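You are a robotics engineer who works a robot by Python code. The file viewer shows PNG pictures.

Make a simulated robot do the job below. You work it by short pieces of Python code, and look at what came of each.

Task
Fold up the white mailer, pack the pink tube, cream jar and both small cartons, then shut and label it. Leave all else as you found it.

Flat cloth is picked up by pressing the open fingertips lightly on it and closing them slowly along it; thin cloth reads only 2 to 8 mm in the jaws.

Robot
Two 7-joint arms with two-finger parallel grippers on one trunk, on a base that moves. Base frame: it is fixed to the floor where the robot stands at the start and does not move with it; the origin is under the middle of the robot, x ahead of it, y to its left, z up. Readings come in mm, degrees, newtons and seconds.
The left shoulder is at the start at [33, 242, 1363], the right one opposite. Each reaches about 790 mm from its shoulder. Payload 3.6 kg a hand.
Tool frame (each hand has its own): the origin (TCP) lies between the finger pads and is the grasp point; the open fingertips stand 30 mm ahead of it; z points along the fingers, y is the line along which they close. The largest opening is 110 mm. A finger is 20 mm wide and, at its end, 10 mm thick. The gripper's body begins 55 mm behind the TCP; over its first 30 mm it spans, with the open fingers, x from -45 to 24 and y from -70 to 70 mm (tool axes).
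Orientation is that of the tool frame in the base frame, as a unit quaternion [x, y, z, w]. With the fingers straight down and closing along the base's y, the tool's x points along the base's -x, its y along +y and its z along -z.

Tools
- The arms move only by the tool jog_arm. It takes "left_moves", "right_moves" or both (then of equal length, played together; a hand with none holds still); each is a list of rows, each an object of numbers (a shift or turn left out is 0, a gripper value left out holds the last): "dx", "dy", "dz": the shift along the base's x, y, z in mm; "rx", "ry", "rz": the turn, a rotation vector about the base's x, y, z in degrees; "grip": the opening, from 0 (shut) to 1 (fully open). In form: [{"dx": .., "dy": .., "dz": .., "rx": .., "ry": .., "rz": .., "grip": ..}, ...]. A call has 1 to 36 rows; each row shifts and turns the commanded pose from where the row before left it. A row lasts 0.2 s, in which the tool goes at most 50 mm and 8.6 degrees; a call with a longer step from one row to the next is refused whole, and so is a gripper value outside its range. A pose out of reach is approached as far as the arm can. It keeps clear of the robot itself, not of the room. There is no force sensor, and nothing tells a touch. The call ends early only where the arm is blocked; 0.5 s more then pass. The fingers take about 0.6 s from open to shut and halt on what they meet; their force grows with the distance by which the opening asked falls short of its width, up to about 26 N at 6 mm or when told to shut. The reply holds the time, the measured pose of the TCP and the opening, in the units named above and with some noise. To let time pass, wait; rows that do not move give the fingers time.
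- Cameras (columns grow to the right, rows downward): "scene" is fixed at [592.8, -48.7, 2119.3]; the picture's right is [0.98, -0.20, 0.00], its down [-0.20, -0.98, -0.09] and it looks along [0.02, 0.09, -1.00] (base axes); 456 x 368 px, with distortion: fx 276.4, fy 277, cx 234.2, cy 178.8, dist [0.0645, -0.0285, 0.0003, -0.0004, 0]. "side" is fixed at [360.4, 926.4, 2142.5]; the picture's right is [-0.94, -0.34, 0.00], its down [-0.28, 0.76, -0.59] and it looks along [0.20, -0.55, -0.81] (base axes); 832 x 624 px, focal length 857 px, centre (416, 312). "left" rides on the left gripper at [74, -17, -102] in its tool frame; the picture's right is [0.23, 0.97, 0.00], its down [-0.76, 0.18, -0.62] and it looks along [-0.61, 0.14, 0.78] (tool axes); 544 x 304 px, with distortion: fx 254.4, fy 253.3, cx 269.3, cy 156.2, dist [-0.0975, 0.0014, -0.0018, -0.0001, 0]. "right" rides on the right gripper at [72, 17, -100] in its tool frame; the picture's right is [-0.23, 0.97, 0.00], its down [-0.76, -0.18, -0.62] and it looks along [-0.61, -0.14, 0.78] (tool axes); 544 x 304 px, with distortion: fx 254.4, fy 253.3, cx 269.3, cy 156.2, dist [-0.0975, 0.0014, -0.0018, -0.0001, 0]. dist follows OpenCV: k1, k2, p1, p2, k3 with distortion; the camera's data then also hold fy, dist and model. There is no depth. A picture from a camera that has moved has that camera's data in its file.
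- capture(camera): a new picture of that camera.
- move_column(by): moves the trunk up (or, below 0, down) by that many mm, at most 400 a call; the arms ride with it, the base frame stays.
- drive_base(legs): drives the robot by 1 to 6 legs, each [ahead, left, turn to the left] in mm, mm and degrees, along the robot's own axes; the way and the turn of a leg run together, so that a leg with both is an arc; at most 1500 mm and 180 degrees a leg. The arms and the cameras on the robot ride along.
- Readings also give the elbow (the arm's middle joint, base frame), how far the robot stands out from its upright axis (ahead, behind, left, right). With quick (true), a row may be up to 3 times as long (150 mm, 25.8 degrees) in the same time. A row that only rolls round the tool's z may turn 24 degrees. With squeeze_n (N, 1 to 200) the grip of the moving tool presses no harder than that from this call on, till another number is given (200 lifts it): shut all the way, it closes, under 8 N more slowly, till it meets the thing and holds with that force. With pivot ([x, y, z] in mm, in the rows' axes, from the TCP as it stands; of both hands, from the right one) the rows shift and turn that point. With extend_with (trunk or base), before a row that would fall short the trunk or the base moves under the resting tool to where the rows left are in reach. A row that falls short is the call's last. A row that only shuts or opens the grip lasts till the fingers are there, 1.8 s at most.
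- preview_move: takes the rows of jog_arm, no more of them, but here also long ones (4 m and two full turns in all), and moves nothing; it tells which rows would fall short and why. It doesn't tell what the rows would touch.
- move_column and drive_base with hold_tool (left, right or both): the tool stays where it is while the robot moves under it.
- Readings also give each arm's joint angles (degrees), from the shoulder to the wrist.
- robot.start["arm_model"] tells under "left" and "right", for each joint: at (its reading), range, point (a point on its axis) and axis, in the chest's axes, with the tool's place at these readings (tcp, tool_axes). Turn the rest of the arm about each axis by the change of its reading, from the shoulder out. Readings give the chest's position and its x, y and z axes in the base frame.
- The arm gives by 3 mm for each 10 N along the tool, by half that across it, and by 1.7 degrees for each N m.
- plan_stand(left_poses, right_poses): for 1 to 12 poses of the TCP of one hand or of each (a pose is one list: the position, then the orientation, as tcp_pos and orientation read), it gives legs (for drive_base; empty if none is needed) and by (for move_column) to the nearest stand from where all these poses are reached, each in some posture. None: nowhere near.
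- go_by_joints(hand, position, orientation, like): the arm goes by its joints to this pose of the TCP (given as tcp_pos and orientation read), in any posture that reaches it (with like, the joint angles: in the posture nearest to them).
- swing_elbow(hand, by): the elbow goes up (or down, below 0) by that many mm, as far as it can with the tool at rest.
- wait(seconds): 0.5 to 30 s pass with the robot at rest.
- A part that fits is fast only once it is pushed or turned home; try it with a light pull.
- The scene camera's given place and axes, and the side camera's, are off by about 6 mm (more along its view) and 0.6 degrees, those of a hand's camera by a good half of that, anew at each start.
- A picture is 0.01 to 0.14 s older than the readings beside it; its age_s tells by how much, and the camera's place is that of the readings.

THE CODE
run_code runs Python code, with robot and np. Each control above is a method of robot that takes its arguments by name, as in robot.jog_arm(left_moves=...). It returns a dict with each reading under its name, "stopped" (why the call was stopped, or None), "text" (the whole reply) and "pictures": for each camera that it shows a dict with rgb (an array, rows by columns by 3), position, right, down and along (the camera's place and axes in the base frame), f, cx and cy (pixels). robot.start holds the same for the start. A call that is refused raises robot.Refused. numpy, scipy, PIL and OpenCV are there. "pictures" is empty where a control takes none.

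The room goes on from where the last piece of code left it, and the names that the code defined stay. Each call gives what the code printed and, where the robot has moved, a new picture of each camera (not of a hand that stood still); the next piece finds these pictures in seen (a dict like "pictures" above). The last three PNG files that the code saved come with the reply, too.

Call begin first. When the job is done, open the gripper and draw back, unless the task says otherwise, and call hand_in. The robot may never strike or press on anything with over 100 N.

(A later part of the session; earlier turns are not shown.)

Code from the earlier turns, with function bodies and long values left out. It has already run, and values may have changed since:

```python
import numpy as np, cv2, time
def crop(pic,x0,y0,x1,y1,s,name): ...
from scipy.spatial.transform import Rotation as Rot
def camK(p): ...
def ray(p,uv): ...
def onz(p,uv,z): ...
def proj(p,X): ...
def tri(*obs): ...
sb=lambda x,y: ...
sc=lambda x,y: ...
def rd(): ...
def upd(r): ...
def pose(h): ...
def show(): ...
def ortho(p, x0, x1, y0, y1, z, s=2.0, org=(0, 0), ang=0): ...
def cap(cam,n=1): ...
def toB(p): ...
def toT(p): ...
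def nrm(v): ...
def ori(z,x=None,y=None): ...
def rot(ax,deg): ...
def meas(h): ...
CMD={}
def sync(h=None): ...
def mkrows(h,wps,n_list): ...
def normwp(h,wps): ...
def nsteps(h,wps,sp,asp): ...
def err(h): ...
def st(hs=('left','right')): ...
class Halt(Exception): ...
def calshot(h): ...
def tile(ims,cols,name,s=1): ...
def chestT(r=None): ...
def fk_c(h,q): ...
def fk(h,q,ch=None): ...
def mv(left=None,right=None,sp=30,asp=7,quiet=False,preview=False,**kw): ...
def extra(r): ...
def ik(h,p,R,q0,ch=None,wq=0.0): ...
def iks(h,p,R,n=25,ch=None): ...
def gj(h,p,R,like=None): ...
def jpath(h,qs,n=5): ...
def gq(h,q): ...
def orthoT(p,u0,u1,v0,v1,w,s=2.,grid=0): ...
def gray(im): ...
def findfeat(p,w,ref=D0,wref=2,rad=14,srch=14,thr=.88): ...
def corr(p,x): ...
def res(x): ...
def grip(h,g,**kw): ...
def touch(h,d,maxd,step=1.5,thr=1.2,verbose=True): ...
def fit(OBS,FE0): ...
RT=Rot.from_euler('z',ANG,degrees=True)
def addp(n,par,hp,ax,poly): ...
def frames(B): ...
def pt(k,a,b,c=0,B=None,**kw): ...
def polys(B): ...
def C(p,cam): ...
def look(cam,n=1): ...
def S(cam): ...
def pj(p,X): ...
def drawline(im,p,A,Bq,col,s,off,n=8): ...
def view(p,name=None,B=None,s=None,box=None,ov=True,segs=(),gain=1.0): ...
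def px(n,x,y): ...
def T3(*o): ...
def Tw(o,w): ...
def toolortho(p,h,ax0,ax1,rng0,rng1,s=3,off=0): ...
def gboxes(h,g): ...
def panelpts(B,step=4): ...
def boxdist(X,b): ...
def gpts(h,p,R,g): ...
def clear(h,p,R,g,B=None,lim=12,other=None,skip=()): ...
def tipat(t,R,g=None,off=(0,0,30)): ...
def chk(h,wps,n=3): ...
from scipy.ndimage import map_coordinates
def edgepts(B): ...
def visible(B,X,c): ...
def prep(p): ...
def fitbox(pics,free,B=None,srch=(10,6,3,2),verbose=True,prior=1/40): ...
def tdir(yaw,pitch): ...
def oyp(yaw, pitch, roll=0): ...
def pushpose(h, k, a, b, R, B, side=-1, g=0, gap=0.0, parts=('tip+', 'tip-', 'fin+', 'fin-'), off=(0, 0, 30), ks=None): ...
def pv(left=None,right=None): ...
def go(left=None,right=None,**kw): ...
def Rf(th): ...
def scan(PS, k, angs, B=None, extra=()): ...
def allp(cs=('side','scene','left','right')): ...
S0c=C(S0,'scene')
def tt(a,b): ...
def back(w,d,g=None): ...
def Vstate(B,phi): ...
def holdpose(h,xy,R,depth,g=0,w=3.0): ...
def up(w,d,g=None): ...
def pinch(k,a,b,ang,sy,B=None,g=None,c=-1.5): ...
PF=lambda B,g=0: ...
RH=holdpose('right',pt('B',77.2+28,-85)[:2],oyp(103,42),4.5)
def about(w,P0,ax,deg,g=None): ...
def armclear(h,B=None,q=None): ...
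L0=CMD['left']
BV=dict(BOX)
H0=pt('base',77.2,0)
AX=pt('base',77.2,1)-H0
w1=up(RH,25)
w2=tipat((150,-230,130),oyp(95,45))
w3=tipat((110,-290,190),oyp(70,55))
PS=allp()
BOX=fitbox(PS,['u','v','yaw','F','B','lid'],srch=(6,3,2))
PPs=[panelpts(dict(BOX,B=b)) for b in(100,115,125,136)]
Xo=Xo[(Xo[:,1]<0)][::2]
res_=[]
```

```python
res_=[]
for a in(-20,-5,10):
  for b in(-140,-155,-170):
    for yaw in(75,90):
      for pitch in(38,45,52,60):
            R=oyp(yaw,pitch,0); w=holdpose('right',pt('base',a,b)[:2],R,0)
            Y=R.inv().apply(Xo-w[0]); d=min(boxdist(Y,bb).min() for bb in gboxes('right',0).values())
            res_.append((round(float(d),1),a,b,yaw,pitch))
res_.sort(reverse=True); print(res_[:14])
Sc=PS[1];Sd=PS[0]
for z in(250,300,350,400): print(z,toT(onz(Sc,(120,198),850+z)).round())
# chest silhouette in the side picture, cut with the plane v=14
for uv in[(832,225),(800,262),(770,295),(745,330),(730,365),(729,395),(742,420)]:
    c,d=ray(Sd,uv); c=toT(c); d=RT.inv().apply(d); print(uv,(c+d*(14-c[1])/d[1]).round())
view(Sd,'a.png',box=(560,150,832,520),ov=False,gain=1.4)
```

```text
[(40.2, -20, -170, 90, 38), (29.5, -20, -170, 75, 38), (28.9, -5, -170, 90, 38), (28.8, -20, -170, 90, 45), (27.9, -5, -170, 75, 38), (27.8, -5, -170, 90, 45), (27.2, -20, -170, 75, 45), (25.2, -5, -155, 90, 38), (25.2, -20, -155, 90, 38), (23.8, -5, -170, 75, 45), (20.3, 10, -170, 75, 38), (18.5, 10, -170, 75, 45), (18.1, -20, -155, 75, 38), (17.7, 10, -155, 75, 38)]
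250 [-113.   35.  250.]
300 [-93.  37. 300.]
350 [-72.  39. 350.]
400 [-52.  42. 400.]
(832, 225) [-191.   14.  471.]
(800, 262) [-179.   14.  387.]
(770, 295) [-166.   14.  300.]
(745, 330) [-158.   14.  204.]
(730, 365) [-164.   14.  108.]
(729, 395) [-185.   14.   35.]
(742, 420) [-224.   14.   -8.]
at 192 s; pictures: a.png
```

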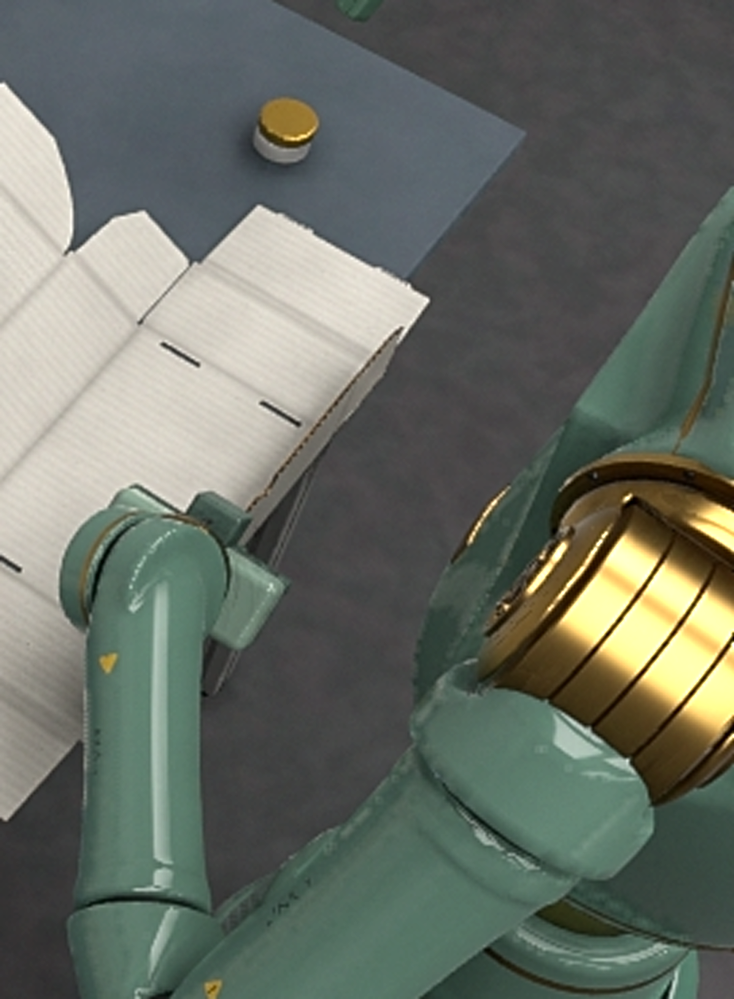

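```python
r=upd(robot.drive_base(legs=[[35,0,0]],hold_tool='left')); print(extra(r))
r=upd(robot.move_column(by=-30,hold_tool='left')); print(extra(r)); st(); sync(); print(toT(r['chest position']))
PS=allp(); BOX=fitbox(PS,['u','v','yaw','F','B','lid'],srch=(6,3,2))
RH=holdpose('right',pt('base',-12,-155)[:2],oyp(90,40),4.5)
print(clear('right',*RH,BOX,20,skip=('oR',)))
go(right=[tipat((70,-200,120),oyp(90,45)),up(RH,50),up(RH,12)]); go(right=[RH],sp=8)
w=CMD['left']; grip('left',30)
go(left=[back((*w,30),80),tipat((20,230,160),oyp(-90,40),30)])
PS=allp(); BOX=fitbox(PS,['u','v','yaw','F','B','lid'],srch=(6,3,2)); view(PS[0],'a.png')
for sy in(1,-1):
    PW=lambda th,g=0: pinch('wL',218,106,-90,sy,dict(BOX,B=th,lid=0),g)
    print(sy,[clear('left',*PW(t,3),dict(BOX,B=t,lid=0),12,skip=('lid',)) for t in(29,136)])
    chk('left',[back(PW(29),90)]+[PW(t) for t in(29,60,90,115,136)])
```

```text
[]
[]
left tcp [-29.   62.1  62.6] tip [-28.5  40.9  41.4] err [ 1.  -1.1  1.4] [-0.  -0.   0.1] open 2.8 q [10, 40, -49, 133, 71, -73, -12] elb [-183.  443.  167.]
right tcp [ 139.1 -304.2  181.7] tip [ 145.1 -288.1  157.1] err [ 35.    2.  -32.9] [-0.1 -0.2 -0.2] open 0.0 q [38, 81, -43, 116, 122, -69, -27] elb [-158. -533.  369.]
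[-235.6   13.7  414.7]
fit {'u': 48.0, 'v': 0.4, 'yaw': -0.1, 'F': (91.3, 100), 'B': (28.0, 272), 'lid': (-1.0, 287)} med 0.29
[(-1.5, 'tip+', 'TABLE'), (-1.5, 'tip-', 'TABLE'), (11.4, 'cam', 'TABLE'), (17.8, 'fin+', 'TABLE'), (17.8, 'fin-', 'TABLE'), (17.9, 'tip+', 'rR'), (17.9, 'tip-', 'rR'), (18.3, 'fin+', 'rR'), (18.3, 'fin-', 'rR')]
right tcp [  36.4 -177.    39. ] tip [  36.2 -154.1   19.6] err [0.5 0.6 1.6] [-0.3  0.1  0.3] open 0.0 q [18, 66, -51, 116, 114, -50, -59] elb [-162. -500.  270.]
right tcp [  36.3 -176.6   30.6] tip [  36.2 -153.6   11.4] err [0.5 0.9 5.2] [0.1 0.1 0.3] open 0.0 q [17, 64, -51, 114, 114, -50, -62] elb [-161. -500.  265.]
left tcp [ 19.3 254.1 180. ] tip [ 19.3 231.1 160.7] err [-0.7  1.1  0.7] [-0.  -0.   0.1] open 30.0 q [2, 89, -21, 132, 137, -53, -60] elb [-196.  567.  394.]
fit {'u': 47.8, 'v': 1.0, 'yaw': 0.0, 'F': (88.9, 163), 'B': (27.6, 306), 'lid': (-0.0, 340)} med 0.28
1 [[(1.5, 'fin+', 'wL'), (1.5, 'fin-', 'wL'), (1.5, 'tip+', 'wL'), (1.5, 'tip-', 'wL'), (7.4, 'wrist', 'TABLE'), (7.8, 'blk+', 'wL'), (7.8, 'blk-', 'wL'), (8.5, 'body', 'TABLE')], [(1.5, 'fin+', 'wL'), (1.5, 'fin-', 'wL'), (1.5, 'tip+', 'wL'), (1.5, 'tip-', 'wL'), (7.8, 'blk+', 'wL'), (7.8, 'blk-', 'wL')]]
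[249. 227.  70.] e 0.006 [55, 5, 72, 23, 90, -159, -171] marg 1 elb [ 24. 311. 221.]
[249. 137.  70.] e 0.0 [51, -11, 66, 40, 94, -157, -168] marg 4 elb [ 14. 224. 204.]
[197. 137. 124.] e 0.0 [30, -13, 33, 76, 140, -163, -165] marg 1 elb [-64. 203. 144.]
[126. 137. 144.] e 0.207 [17, -14, 27, 98, 156, -163, -171] marg 1 elb [-129.  197.  117.]
[ 67. 137. 131.] e 0.578 [7, -14, 26, 110, 163, -163, -171] marg 1 elb [-181.  191.  107.]
[ 25. 137. 102.] e 0.993 [0, -15, 26, 115, 163, -163, -171] marg 1 elb [-217.  185.  106.]
-1 [[(1.5, 'fin+', 'wL'), (1.5, 'fin-', 'wL'), (1.5, 'tip+', 'wL'), (1.5, 'tip-', 'wL'), (7.4, 'wrist', 'TABLE'), (7.8, 'blk+', 'wL'), (7.8, 'blk-', 'wL'), (8.5, 'body', 'TABLE')], [(1.5, 'fin+', 'wL'), (1.5, 'fin-', 'wL'), (1.5, 'tip+', 'wL'), (1.5, 'tip-', 'wL'), (5.7, 'cam', 'iL'), (7.2, 'cam', 'TABLE'), (7.8, 'blk+', 'wL'), (7.8, 'blk-', 'wL')]]
[249. 227.  70.] e 0.0 [49, 19, -19, 20, 159, -127, -10] marg 5 elb [  9. 349. 217.]
[249. 137.  70.] e 0.0 [41, 14, -21, 40, 149, -107, -12] marg 15 elb [-19. 324. 180.]
[197. 137. 124.] e 0.0 [25, 19, -14, 76, 143, -100, -28] marg 21 elb [-91. 353. 142.]
[126. 137. 144.] e 0.0 [11, 18, -5, 97, 138, -101, -48] marg 26 elb [-161.  349.  118.]
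[ 67. 137. 131.] e 0.0 [-1, 13, 2, 106, 137, -107, -70] marg 27 elb [-222.  328.  107.]
[ 25. 137. 102.] e 0.0 [-9, 8, 7, 108, 138, -116, -92] marg 26 elb [-264.  300.  105.]
at 201 s; pictures: scene, right, left, side, a.png
```

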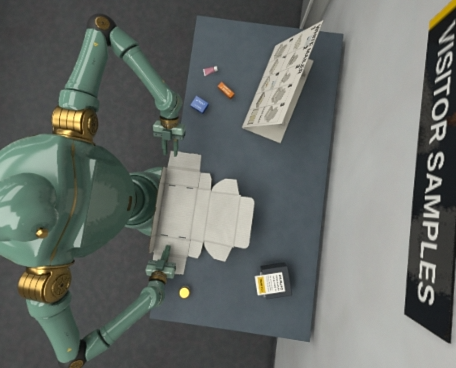

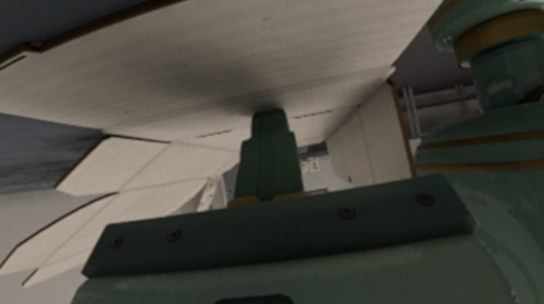

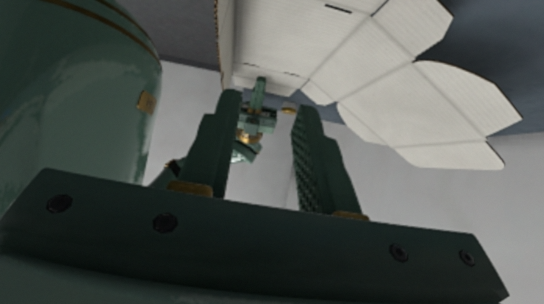

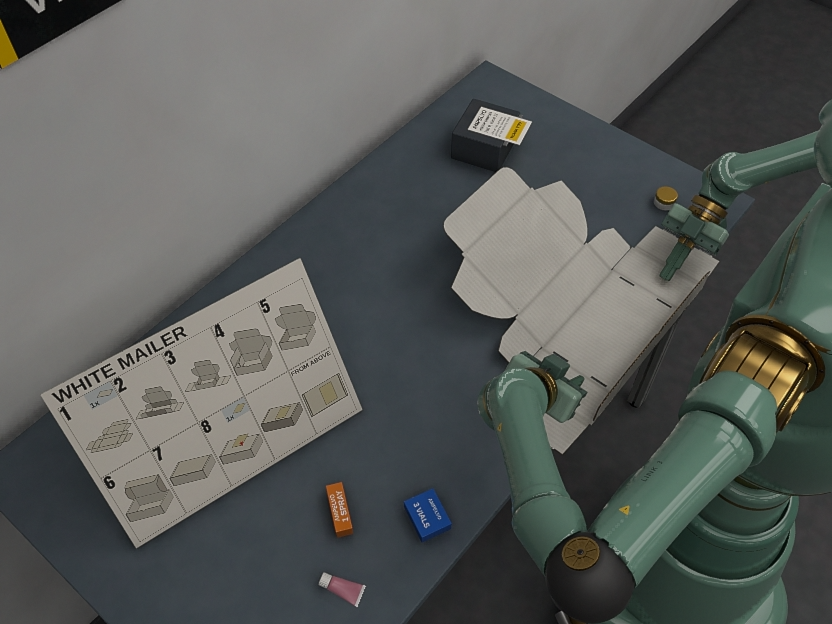

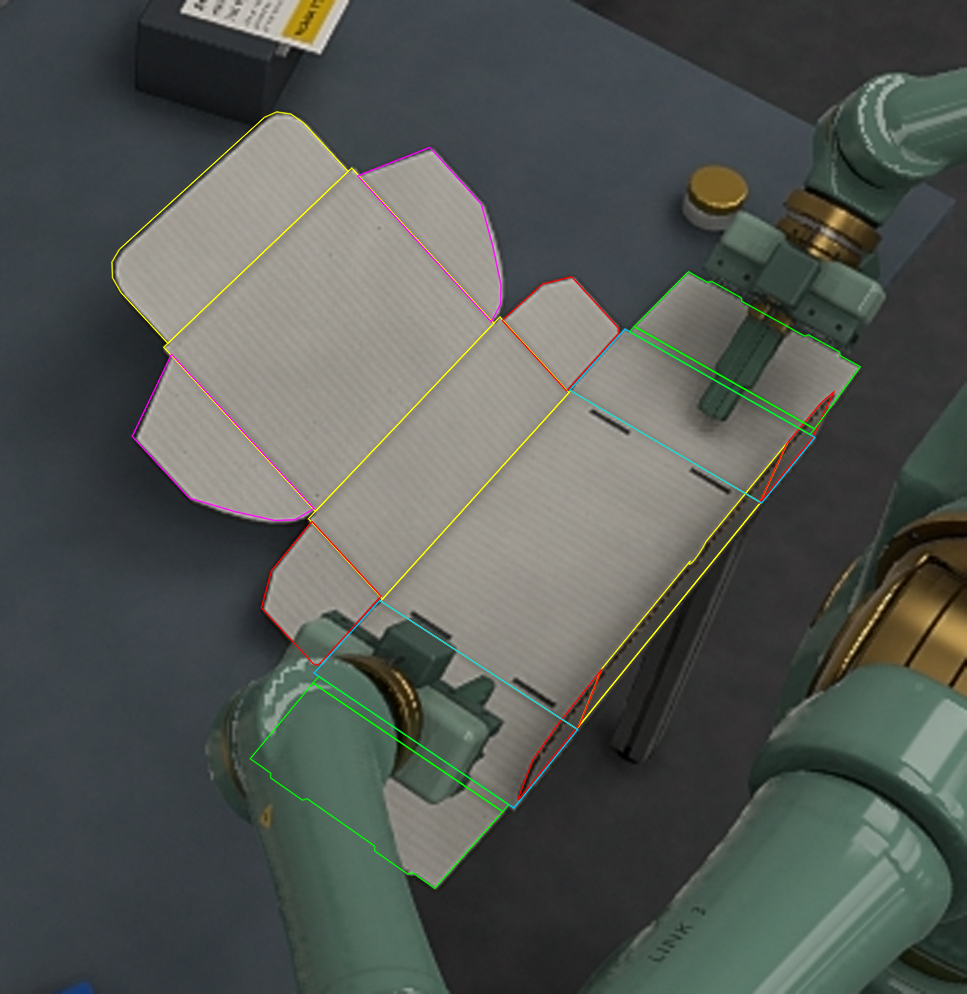

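```python
S0raw=robot.start['pictures']['scene']
uvt=proj(S0raw,[887,267,872])[0]; TRc=tt((300.5,258),tuple(uvt)); print(TRc)
LR=np.array([289,423,0.]);LL=np.array([393,833,0.]);TRc=TRc[0];BR=toT(onz(S0c,tuple(proj(S0raw,[855,180,872])[0]),850)); print(BR)
def quad(A,Bq,Cq,n=25): return np.array([A+(Bq-A)*s+(Cq-A)*t for s in np.linspace(0,1,n) for t in np.linspace(0,1,n)])
OBST={'card':np.vstack([quad(LR,LL,TRc,40),quad(BR,BR+LL-LR,TRc)]),
 'jar':np.array([(139+24*np.cos(t),-338+24*np.sin(t),z) for t in np.linspace(0,6.28,20) for z in(0,15,30,38)])}
d1=np.array([455,-191,0.]);d2=np.array([558,-160,0.]);d3=d1+np.array([38,-125,0])
OBST['disp']=np.vstack([quad(d1,d2,d1+[0,0,80],12),quad(d1,d3,d1+[0,0,80],12),quad(d1+[0,0,80],d2+[0,0,80],d3+[0,0,80],12)])
OBST['blue']=quad(np.array([30,460,35.]),np.array([120,460,35.]),np.array([30,550,35.]),8)
def oclear(h,p,R,g=0,lim=40):
    out=[]
    for k,X in OBST.items():
        Y=R.inv().apply(X-p); d,n=min((boxdist(Y,b).min(),n) for n,b in gboxes(h,g or 0).items())
        if d<lim: out.append((round(float(d)),n,k))
    return out
def pathclear(h,wps,g,B=None,lim=10,skip=(),other=None,n=6):
    p0,R0=CMD[h]; worst={}
    for p,R,gg in normwp(h,wps):
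        g=g if gg is None else gg
        for s in np.linspace(0,1,n+1)[1:]:
            pp=p0+(p-p0)*s; RR=Rot.from_rotvec((R*R0.inv()).as_rotvec()*s)*R0
            for d,a,b in clear(h,pp,RR,g,B,lim,other,skip)+oclear(h,pp,RR,g,lim+15): worst[(a,b)]=min(d,worst.get((a,b),99))
        p0,R0=p,R
    return sorted((d,)+k for k,d in worst.items())
PW=lambda th,g=None: pinch('wL',216,107,-90,-1,dict(BOX,B=th,lid=0,wL=7),g)
W=[up(back(PW(27.6,36),74),45),back(PW(27.6,36),72)]
print(pathclear('left',W+[PW(27.6,36)],36,lim=12))
print(pv(left=W+[PW(t) for t in(27.6,45,60,75,90,105,120,136)]))
```

```text
(array([437., 387., 265.]), [3.7, 3.7])
[475.7 376.9  -0. ]
[(9.2, 'tip+', 'wL'), (10.0, 'fin+', 'wL')]
every row is in reach
at 201 s; pictures: scene, side
```

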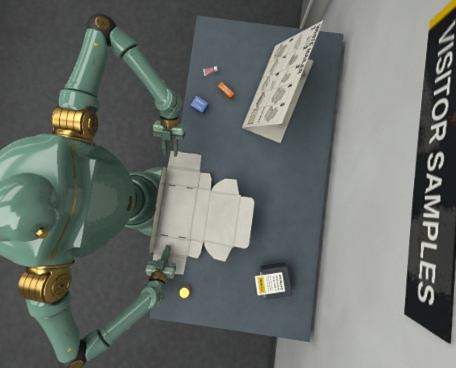

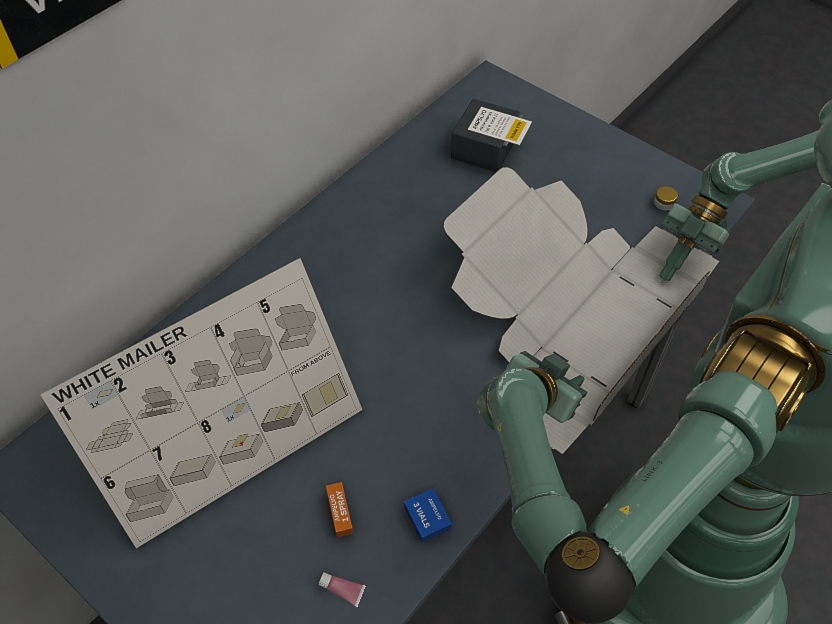

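```python
go(left=W); view(look('left'),'a.png')
go(left=[PW(27.6,36)],sp=15); PS=allp(); view(PS[2],'b.png')
```

```text
left tcp [241.  209.1  76.3] tip [242.6 179.3  73.1] err [-1.9 -0.4 -0.7] [-0.2  0.1 -0.2] open 35.8 q [37, 26, -24, 51, 151, -103, -8] elb [-48. 381. 182.]
left tcp [246.3 137.8  67.9] tip [247.9 108.   64.7] err [-0.7 -0.2 -1.3] [-0.1  0.2 -0. ] open 35.8 q [36, 18, -22, 54, 140, -96, -8] elb [-42. 340. 166.]
at 206 s; pictures: scene, left, side, a.png, b.png
```

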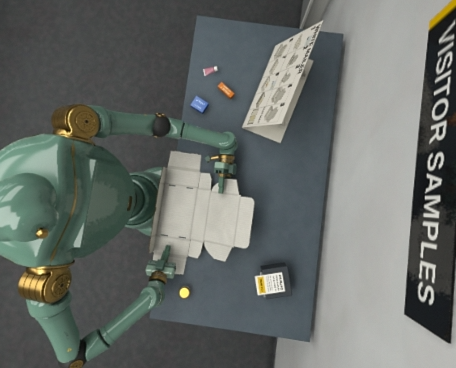

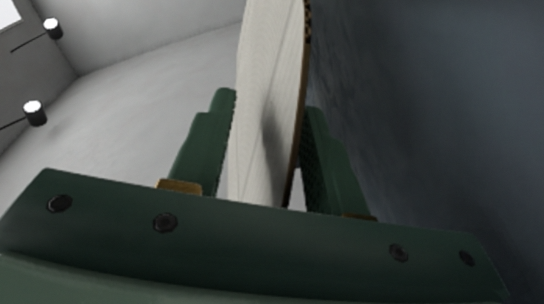

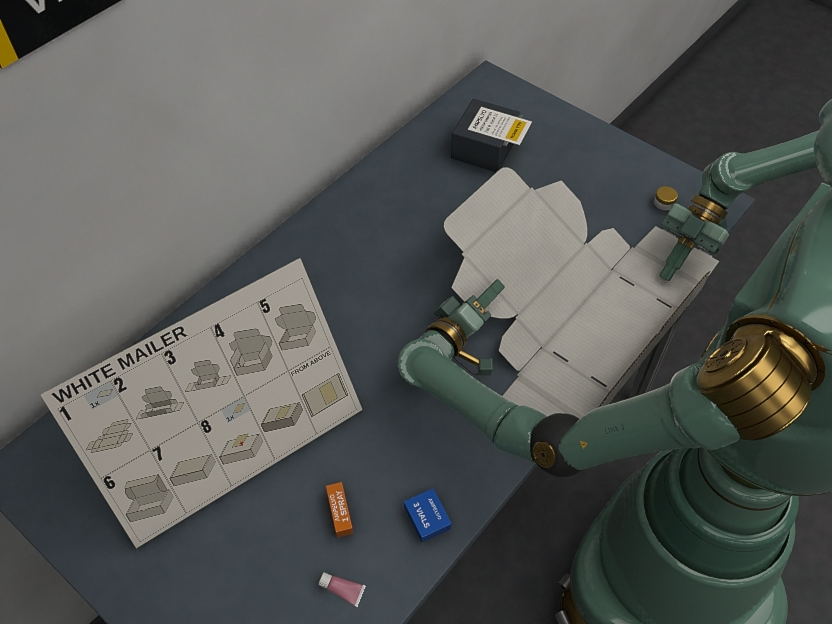

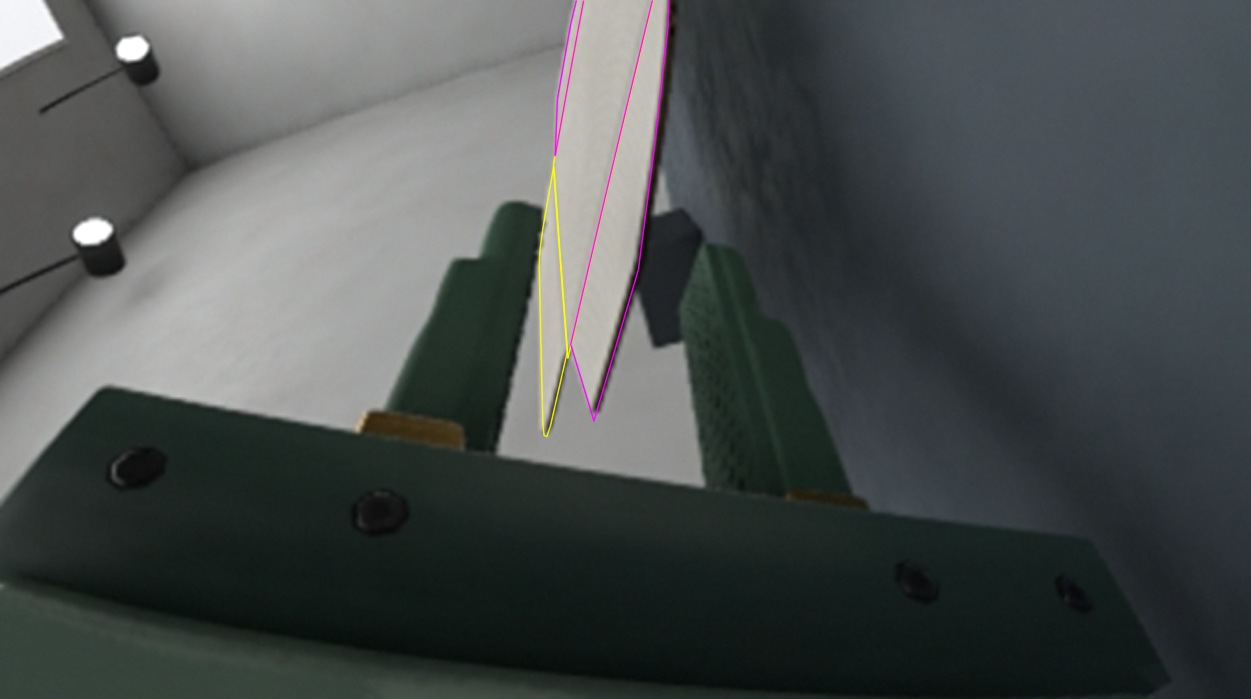

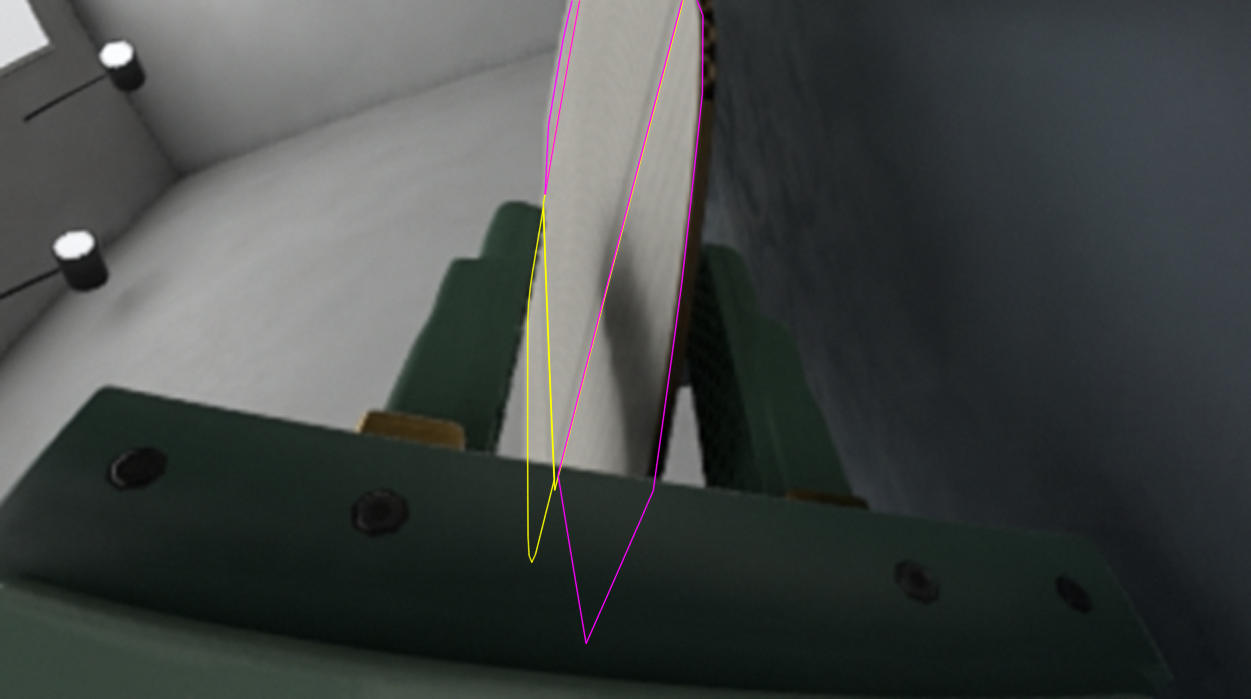

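```python
print(grip('left',0))
go(left=[PW(t) for t in(35,45,55,65)],sp=12,asp=4); st(['right'])
go(left=[PW(t) for t in(75,85,95)],sp=12,asp=4); st(['right'])
BOX.update(B=95,wL=7); PS=allp(); B2=fitbox(PS,['u','v','yaw','B','lid'],srch=(6,3,2)); view(PS[0],'a.png',B2); view(PS[3],'b.png',B2)
```

```text
2.5
left tcp [181.1 138.8 129.3] tip [184.3 109.  127.5] err [-0.5  0.8 -0.4] [ 0.5  0.4 -0.2] open 2.5 q [18, 20, -11, 88, 133, -90, -30] elb [-125.  360.  128.]
right tcp [  36.2 -176.5   30.6] tip [  36.1 -153.5   11.4] err [0.3 1.1 5.2] [0.1 0.1 0.3] open 0.0 q [17, 65, -51, 114, 114, -50, -62] elb [-163. -500.  264.]
left tcp [109.8 138.9 141.8] tip [113.3 109.1 141.8] err [-0.9  0.9  0.7] [ 0.5  0.2 -0.3] open 2.5 q [3, 16, -1, 104, 132, -94, -55] elb [-202.  344.  114.]
right tcp [  36.3 -176.7   30.8] tip [  36.2 -153.6   11.6] err [0.4 0.9 5.4] [0.2 0.  0.2] open 0.0 q [17, 65, -51, 114, 114, -50, -62] elb [-163. -502.  266.]
fit {'u': 44.9, 'v': 1.4, 'yaw': 0.9, 'B': (90.2, 127), 'lid': (5.1, 112)} med 0.33
at 211 s; pictures: scene, left, side, a.png, b.png
```

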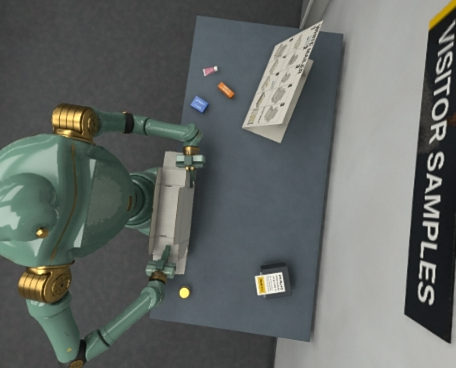

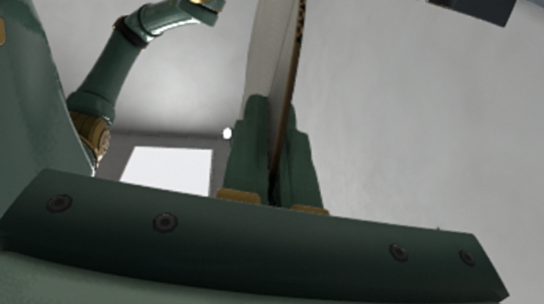

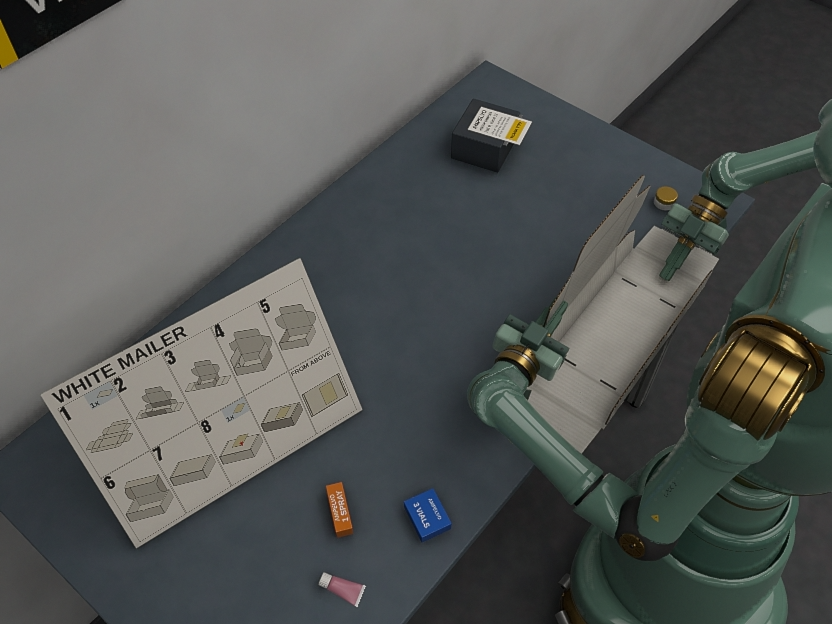

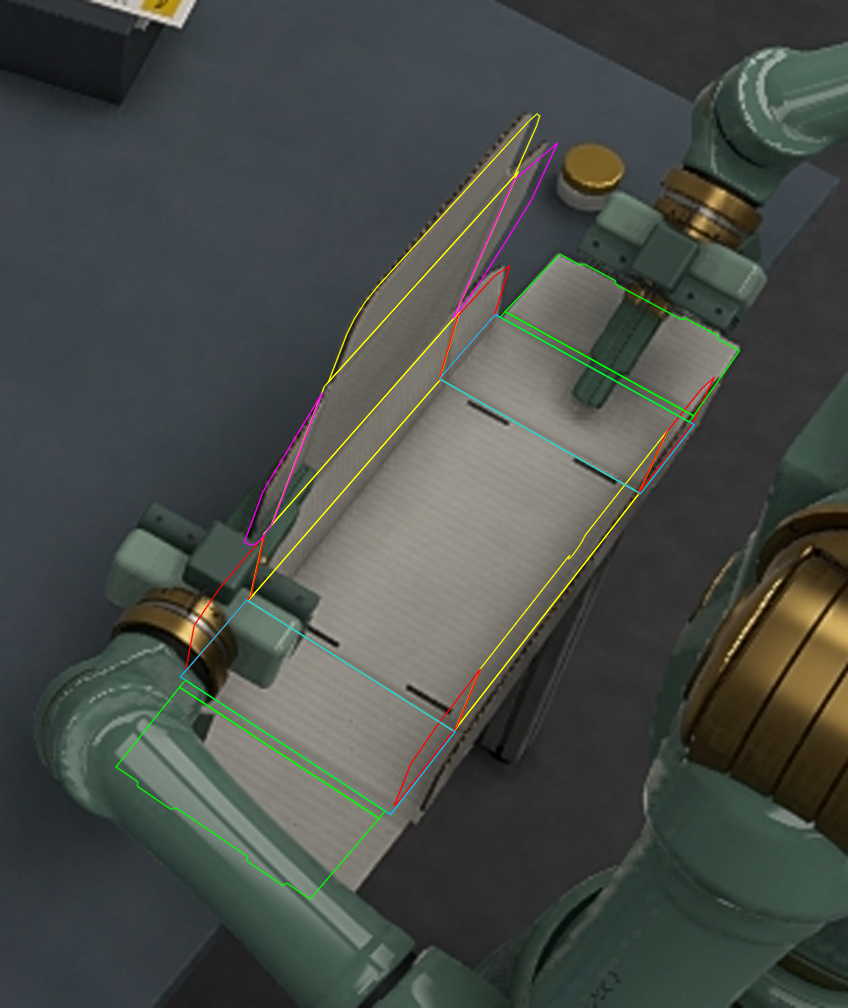

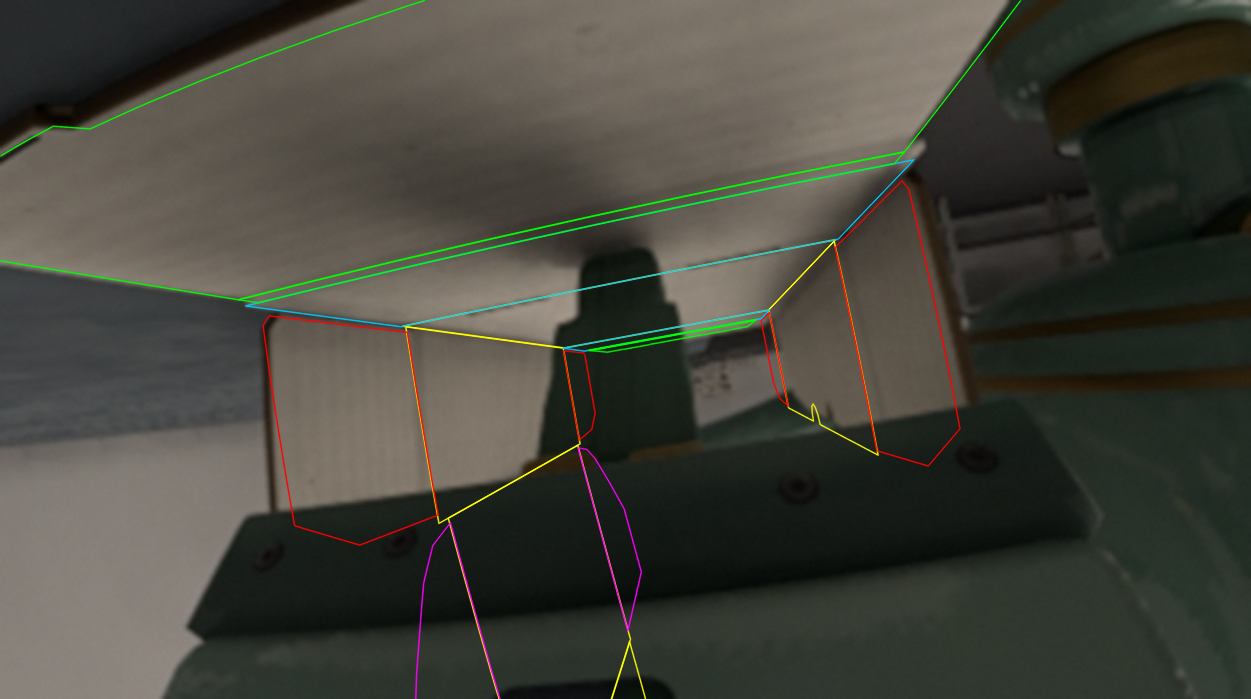

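```python
def score(PS,B):
    X,D=edgepts(B); s=0
    for p in PS:
        prep(p); H,W=p['_g'].shape
        Yc=(toB(X)-p['position'])@np.array([p['right'],p['down'],p['along']]).T
        ok=(Yc[:,2]>25)&(np.linalg.norm(Yc[:,:2],axis=1)<1.5*Yc[:,2])&visible(B,X,toT(p['position']))
        uv=pj(p,X); d=pj(p,X+D)-uv; d/=np.linalg.norm(d,axis=1)[:,None]+1e-9; n=np.c_[-d[:,1],d[:,0]]
        ok&=(uv[:,0]>3)&(uv[:,0]<W-3)&(uv[:,1]>3)&(uv[:,1]<H-3)
        smp=lambda Q,im,o=1: map_coordinates(im,[Q[...,1],Q[...,0]],order=o,mode='nearest')
        a_,b_=smp(uv+1.3*n,p['_g']),smp(uv-1.3*n,p['_g'])
        s+=np.sum(np.minimum(np.abs(a_-b_),40)*ok*(smp(uv,p['_bad'],0)==0)*(np.maximum(a_,b_)>60))
    return s
def mfit(PS,free,sig,B=None,n=8,seed=0):
    B=B or BOX; rs=np.random.RandomState(seed); best=None
    for i in range(n):
        B0=dict(B); 
        if i:
            for k,s in sig.items(): B0[k]+=rs.randn()*s
        Bf=fitbox(PS,free,B0,(9,5,3,2),False); sc=score(PS,Bf)
        if best is None or sc>best[0]: best=(sc,Bf)
    return fitbox(PS,free,best[1],(2,))
t=time.time()
B2=mfit(PS,['u','v','yaw','B','lid','wL'],dict(u=3,yaw=1,B=5,lid=5),dict(BOX,u=38,yaw=3.5,B=87,lid=8,wL=2)); print(time.time()-t)
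view(PS[0],'a.png',B2); view(PS[3],'b.png',B2); view(PS[1],'c.png',B2)
```

```text
fit {'u': 36.1, 'v': -0.0, 'yaw': 2.8, 'B': (83.7, 166), 'lid': (11.1, 132), 'wL': (3.6, 35)} med 0.29
4.89557409286499
at 211 s; pictures: a.png, b.png, c.png
```

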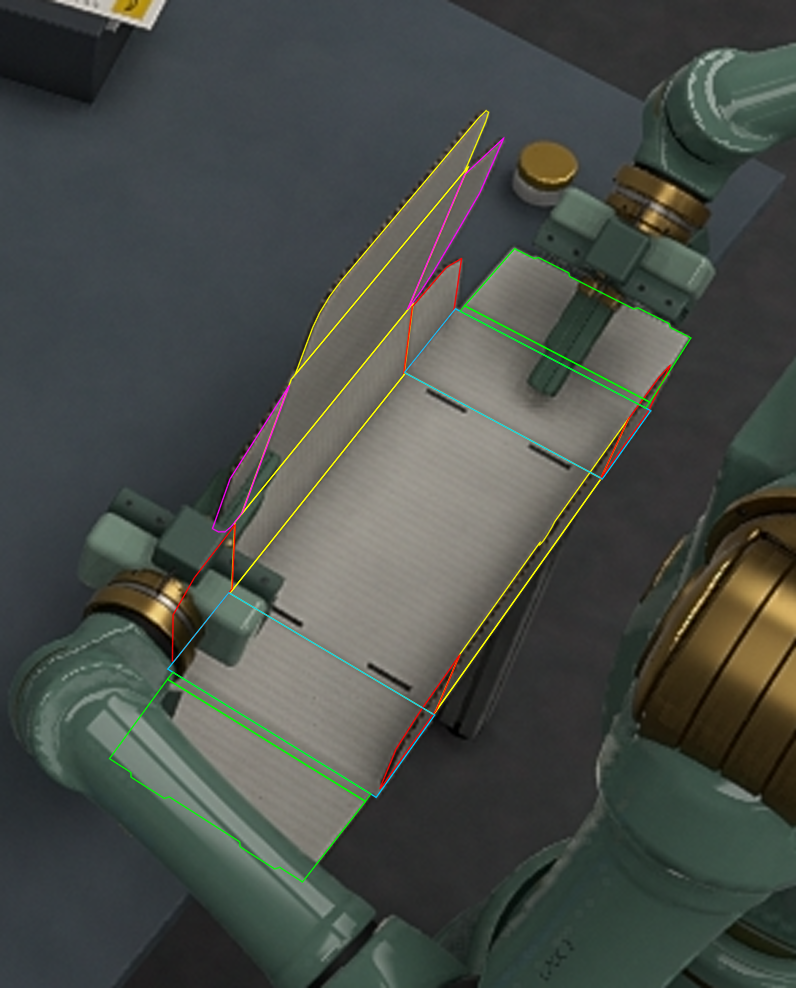

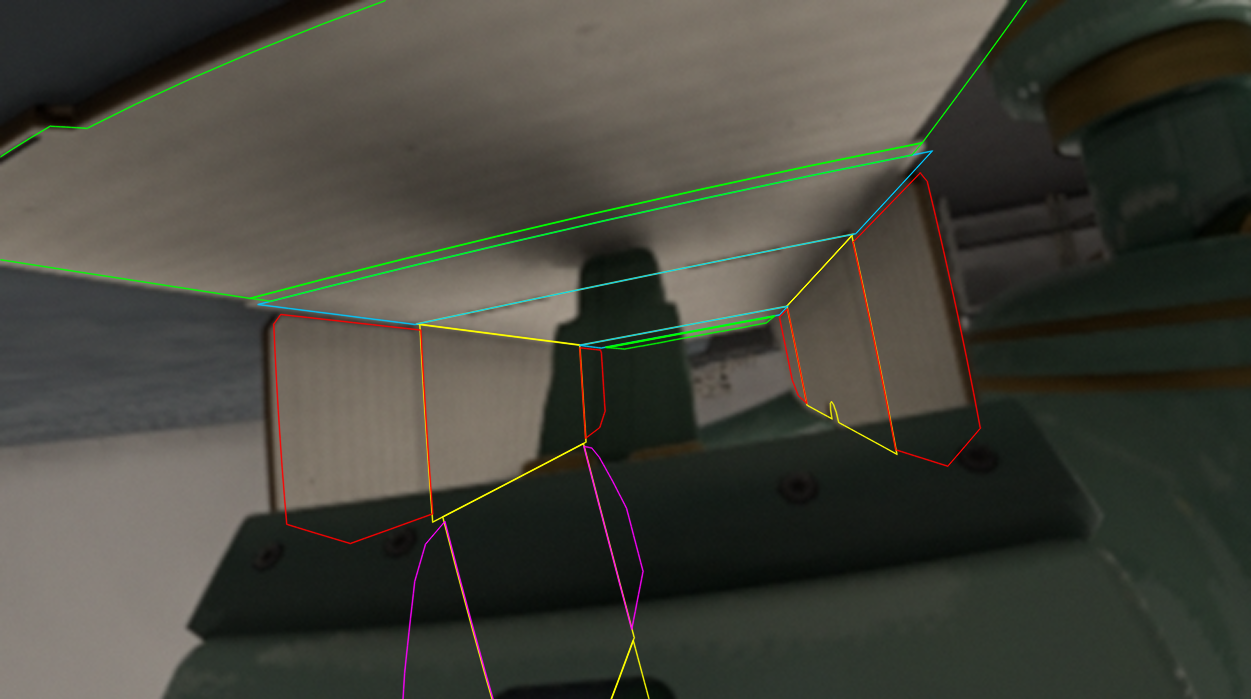

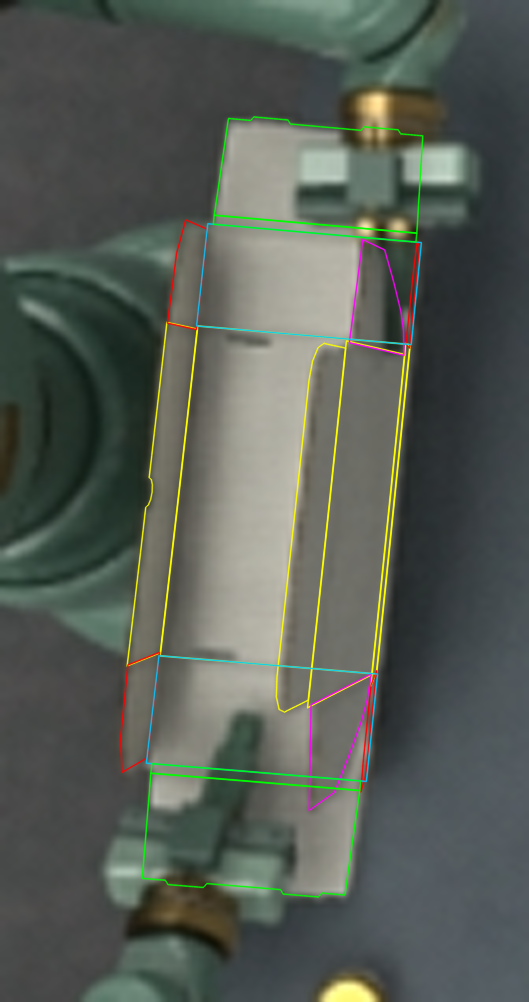

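```python
BOX=B2
def rel(w,k,B):
    Rp,t=frames(B)[k]; Q=Rot.from_matrix(Rp); return (Q.inv().apply(w[0]-t),Q.inv()*w[1])
def app(rl,k,B,g=None):
    Rp,t=frames(B)[k]; Q=Rot.from_matrix(Rp); return (Q.apply(rl[0])+t,Q*rl[1],g)
c0=dict(CMD)
r=upd(robot.drive_base(legs=[[-30,0,0]],hold_tool='both')); print(extra(r)); st()
PS=allp(); BOX=fitbox(PS,['u','v','yaw','B','lid','wL'],srch=(4,2))
```

```text
[]
left tcp [109.4 138.2 139.7] tip [112.9 108.4 139.8] err [-1.3  0.2 -1.4] [ 0.5  0.5 -0.3] open 2.5 q [9, 16, -3, 98, 133, -95, -55] elb [-200.  339.  114.]
right tcp [  36.4 -176.4   30.6] tip [  36.2 -153.4   11.4] err [0.5 1.2 5.2] [0.2 0.1 0.3] open 0.0 q [21, 61, -51, 109, 117, -55, -61] elb [-178. -489.  253.]
fit {'u': 36.8, 'v': -0.1, 'yaw': 2.6, 'B': (84.3, 164), 'lid': (10.2, 139), 'wL': (3.4, 45)} med 0.29
at 212 s; pictures: scene, side
```

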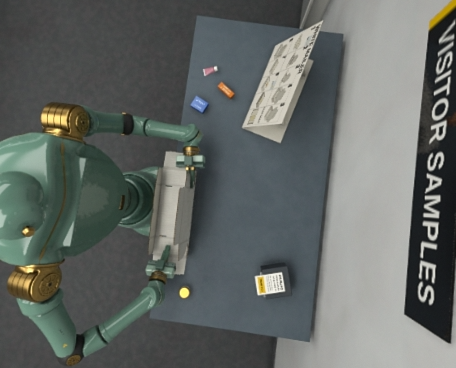

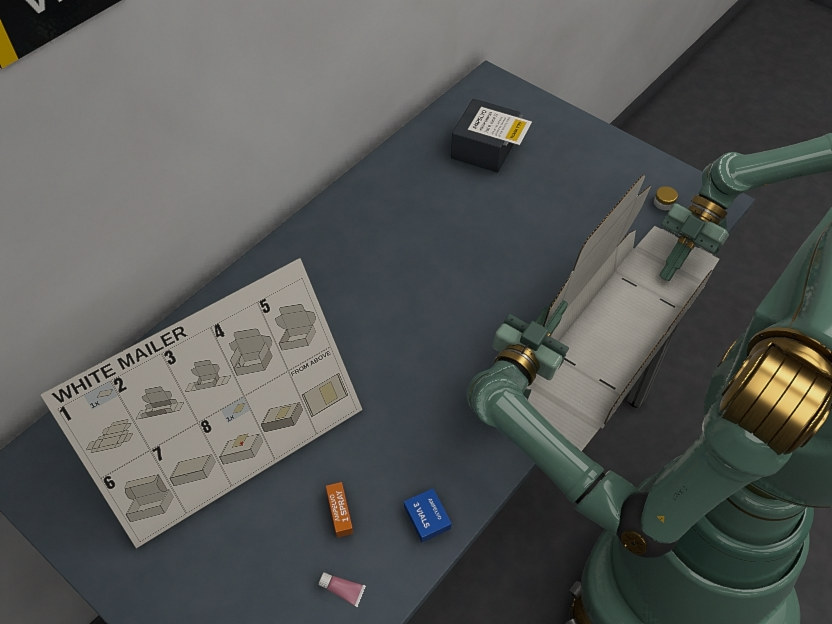

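```python
CMD['left']=meas('left'); RL=rel(CMD['left'],'wL',BOX); BB=dict(BOX)
def PB(th,lid=8,dn=1.0):
    w=app(RL,'wL',dict(BB,B=th,lid=lid)); return (w[0]-[0,0,dn],w[1],None)
go(left=[PB(t) for t in(88,96,104,112)],sp=10,asp=4); st(['right'])
BOX.update(B=110,lid=10); PS=allp(); BOX=mfit(PS,['u','v','yaw','B','lid','wL'],dict(u=3,yaw=1,B=4,lid=4),n=5)
view(PS[0],'a.png'); view(PS[3],'b.png')
print(clear('right',*CMD['right'],0,dict(BOX,B=136),20,skip=('oR',)),clear('left',*PB(136)[:2],3,dict(BB,B=136,lid=8),20,skip=('wL','lid')))
```

```text
left tcp [ 48.1 136.  126.9] tip [ 51.7 106.3 127.9] err [0.3 0.6 1.8] [-0.  -0.1  0.6] open 2.5 q [-3, 11, 3, 106, 133, -101, -80] elb [-263.  315.  107.]
right tcp [  36.3 -176.8   30.8] tip [  36.1 -153.7   11.6] err [0.4 0.8 5.4] [0.2 0.1 0.3] open 0.0 q [21, 61, -51, 109, 117, -55, -61] elb [-178. -489.  253.]
fit {'u': 34.5, 'v': -0.4, 'yaw': 3.5, 'B': (103.3, 120), 'lid': (20.0, 177), 'wL': (3.5, 52)} med 0.21
[(-1.5, 'tip+', 'TABLE'), (-1.5, 'tip-', 'TABLE'), (11.4, 'cam', 'TABLE'), (17.8, 'fin+', 'TABLE'), (17.8, 'fin-', 'TABLE'), (18.1, 'tip-', 'rR'), (18.4, 'fin-', 'rR'), (18.5, 'tip+', 'rR'), (18.8, 'fin+', 'rR')] [(-4.7, 'cam', 'TABLE'), (-3.4, 'cam', 'iL'), (-2.1, 'body', 'eFL'), (14.9, 'wrist', 'TABLE'), (17.9, 'wrist', 'iL')]
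at 214 s; pictures: scene, left, side, a.png, b.png
```

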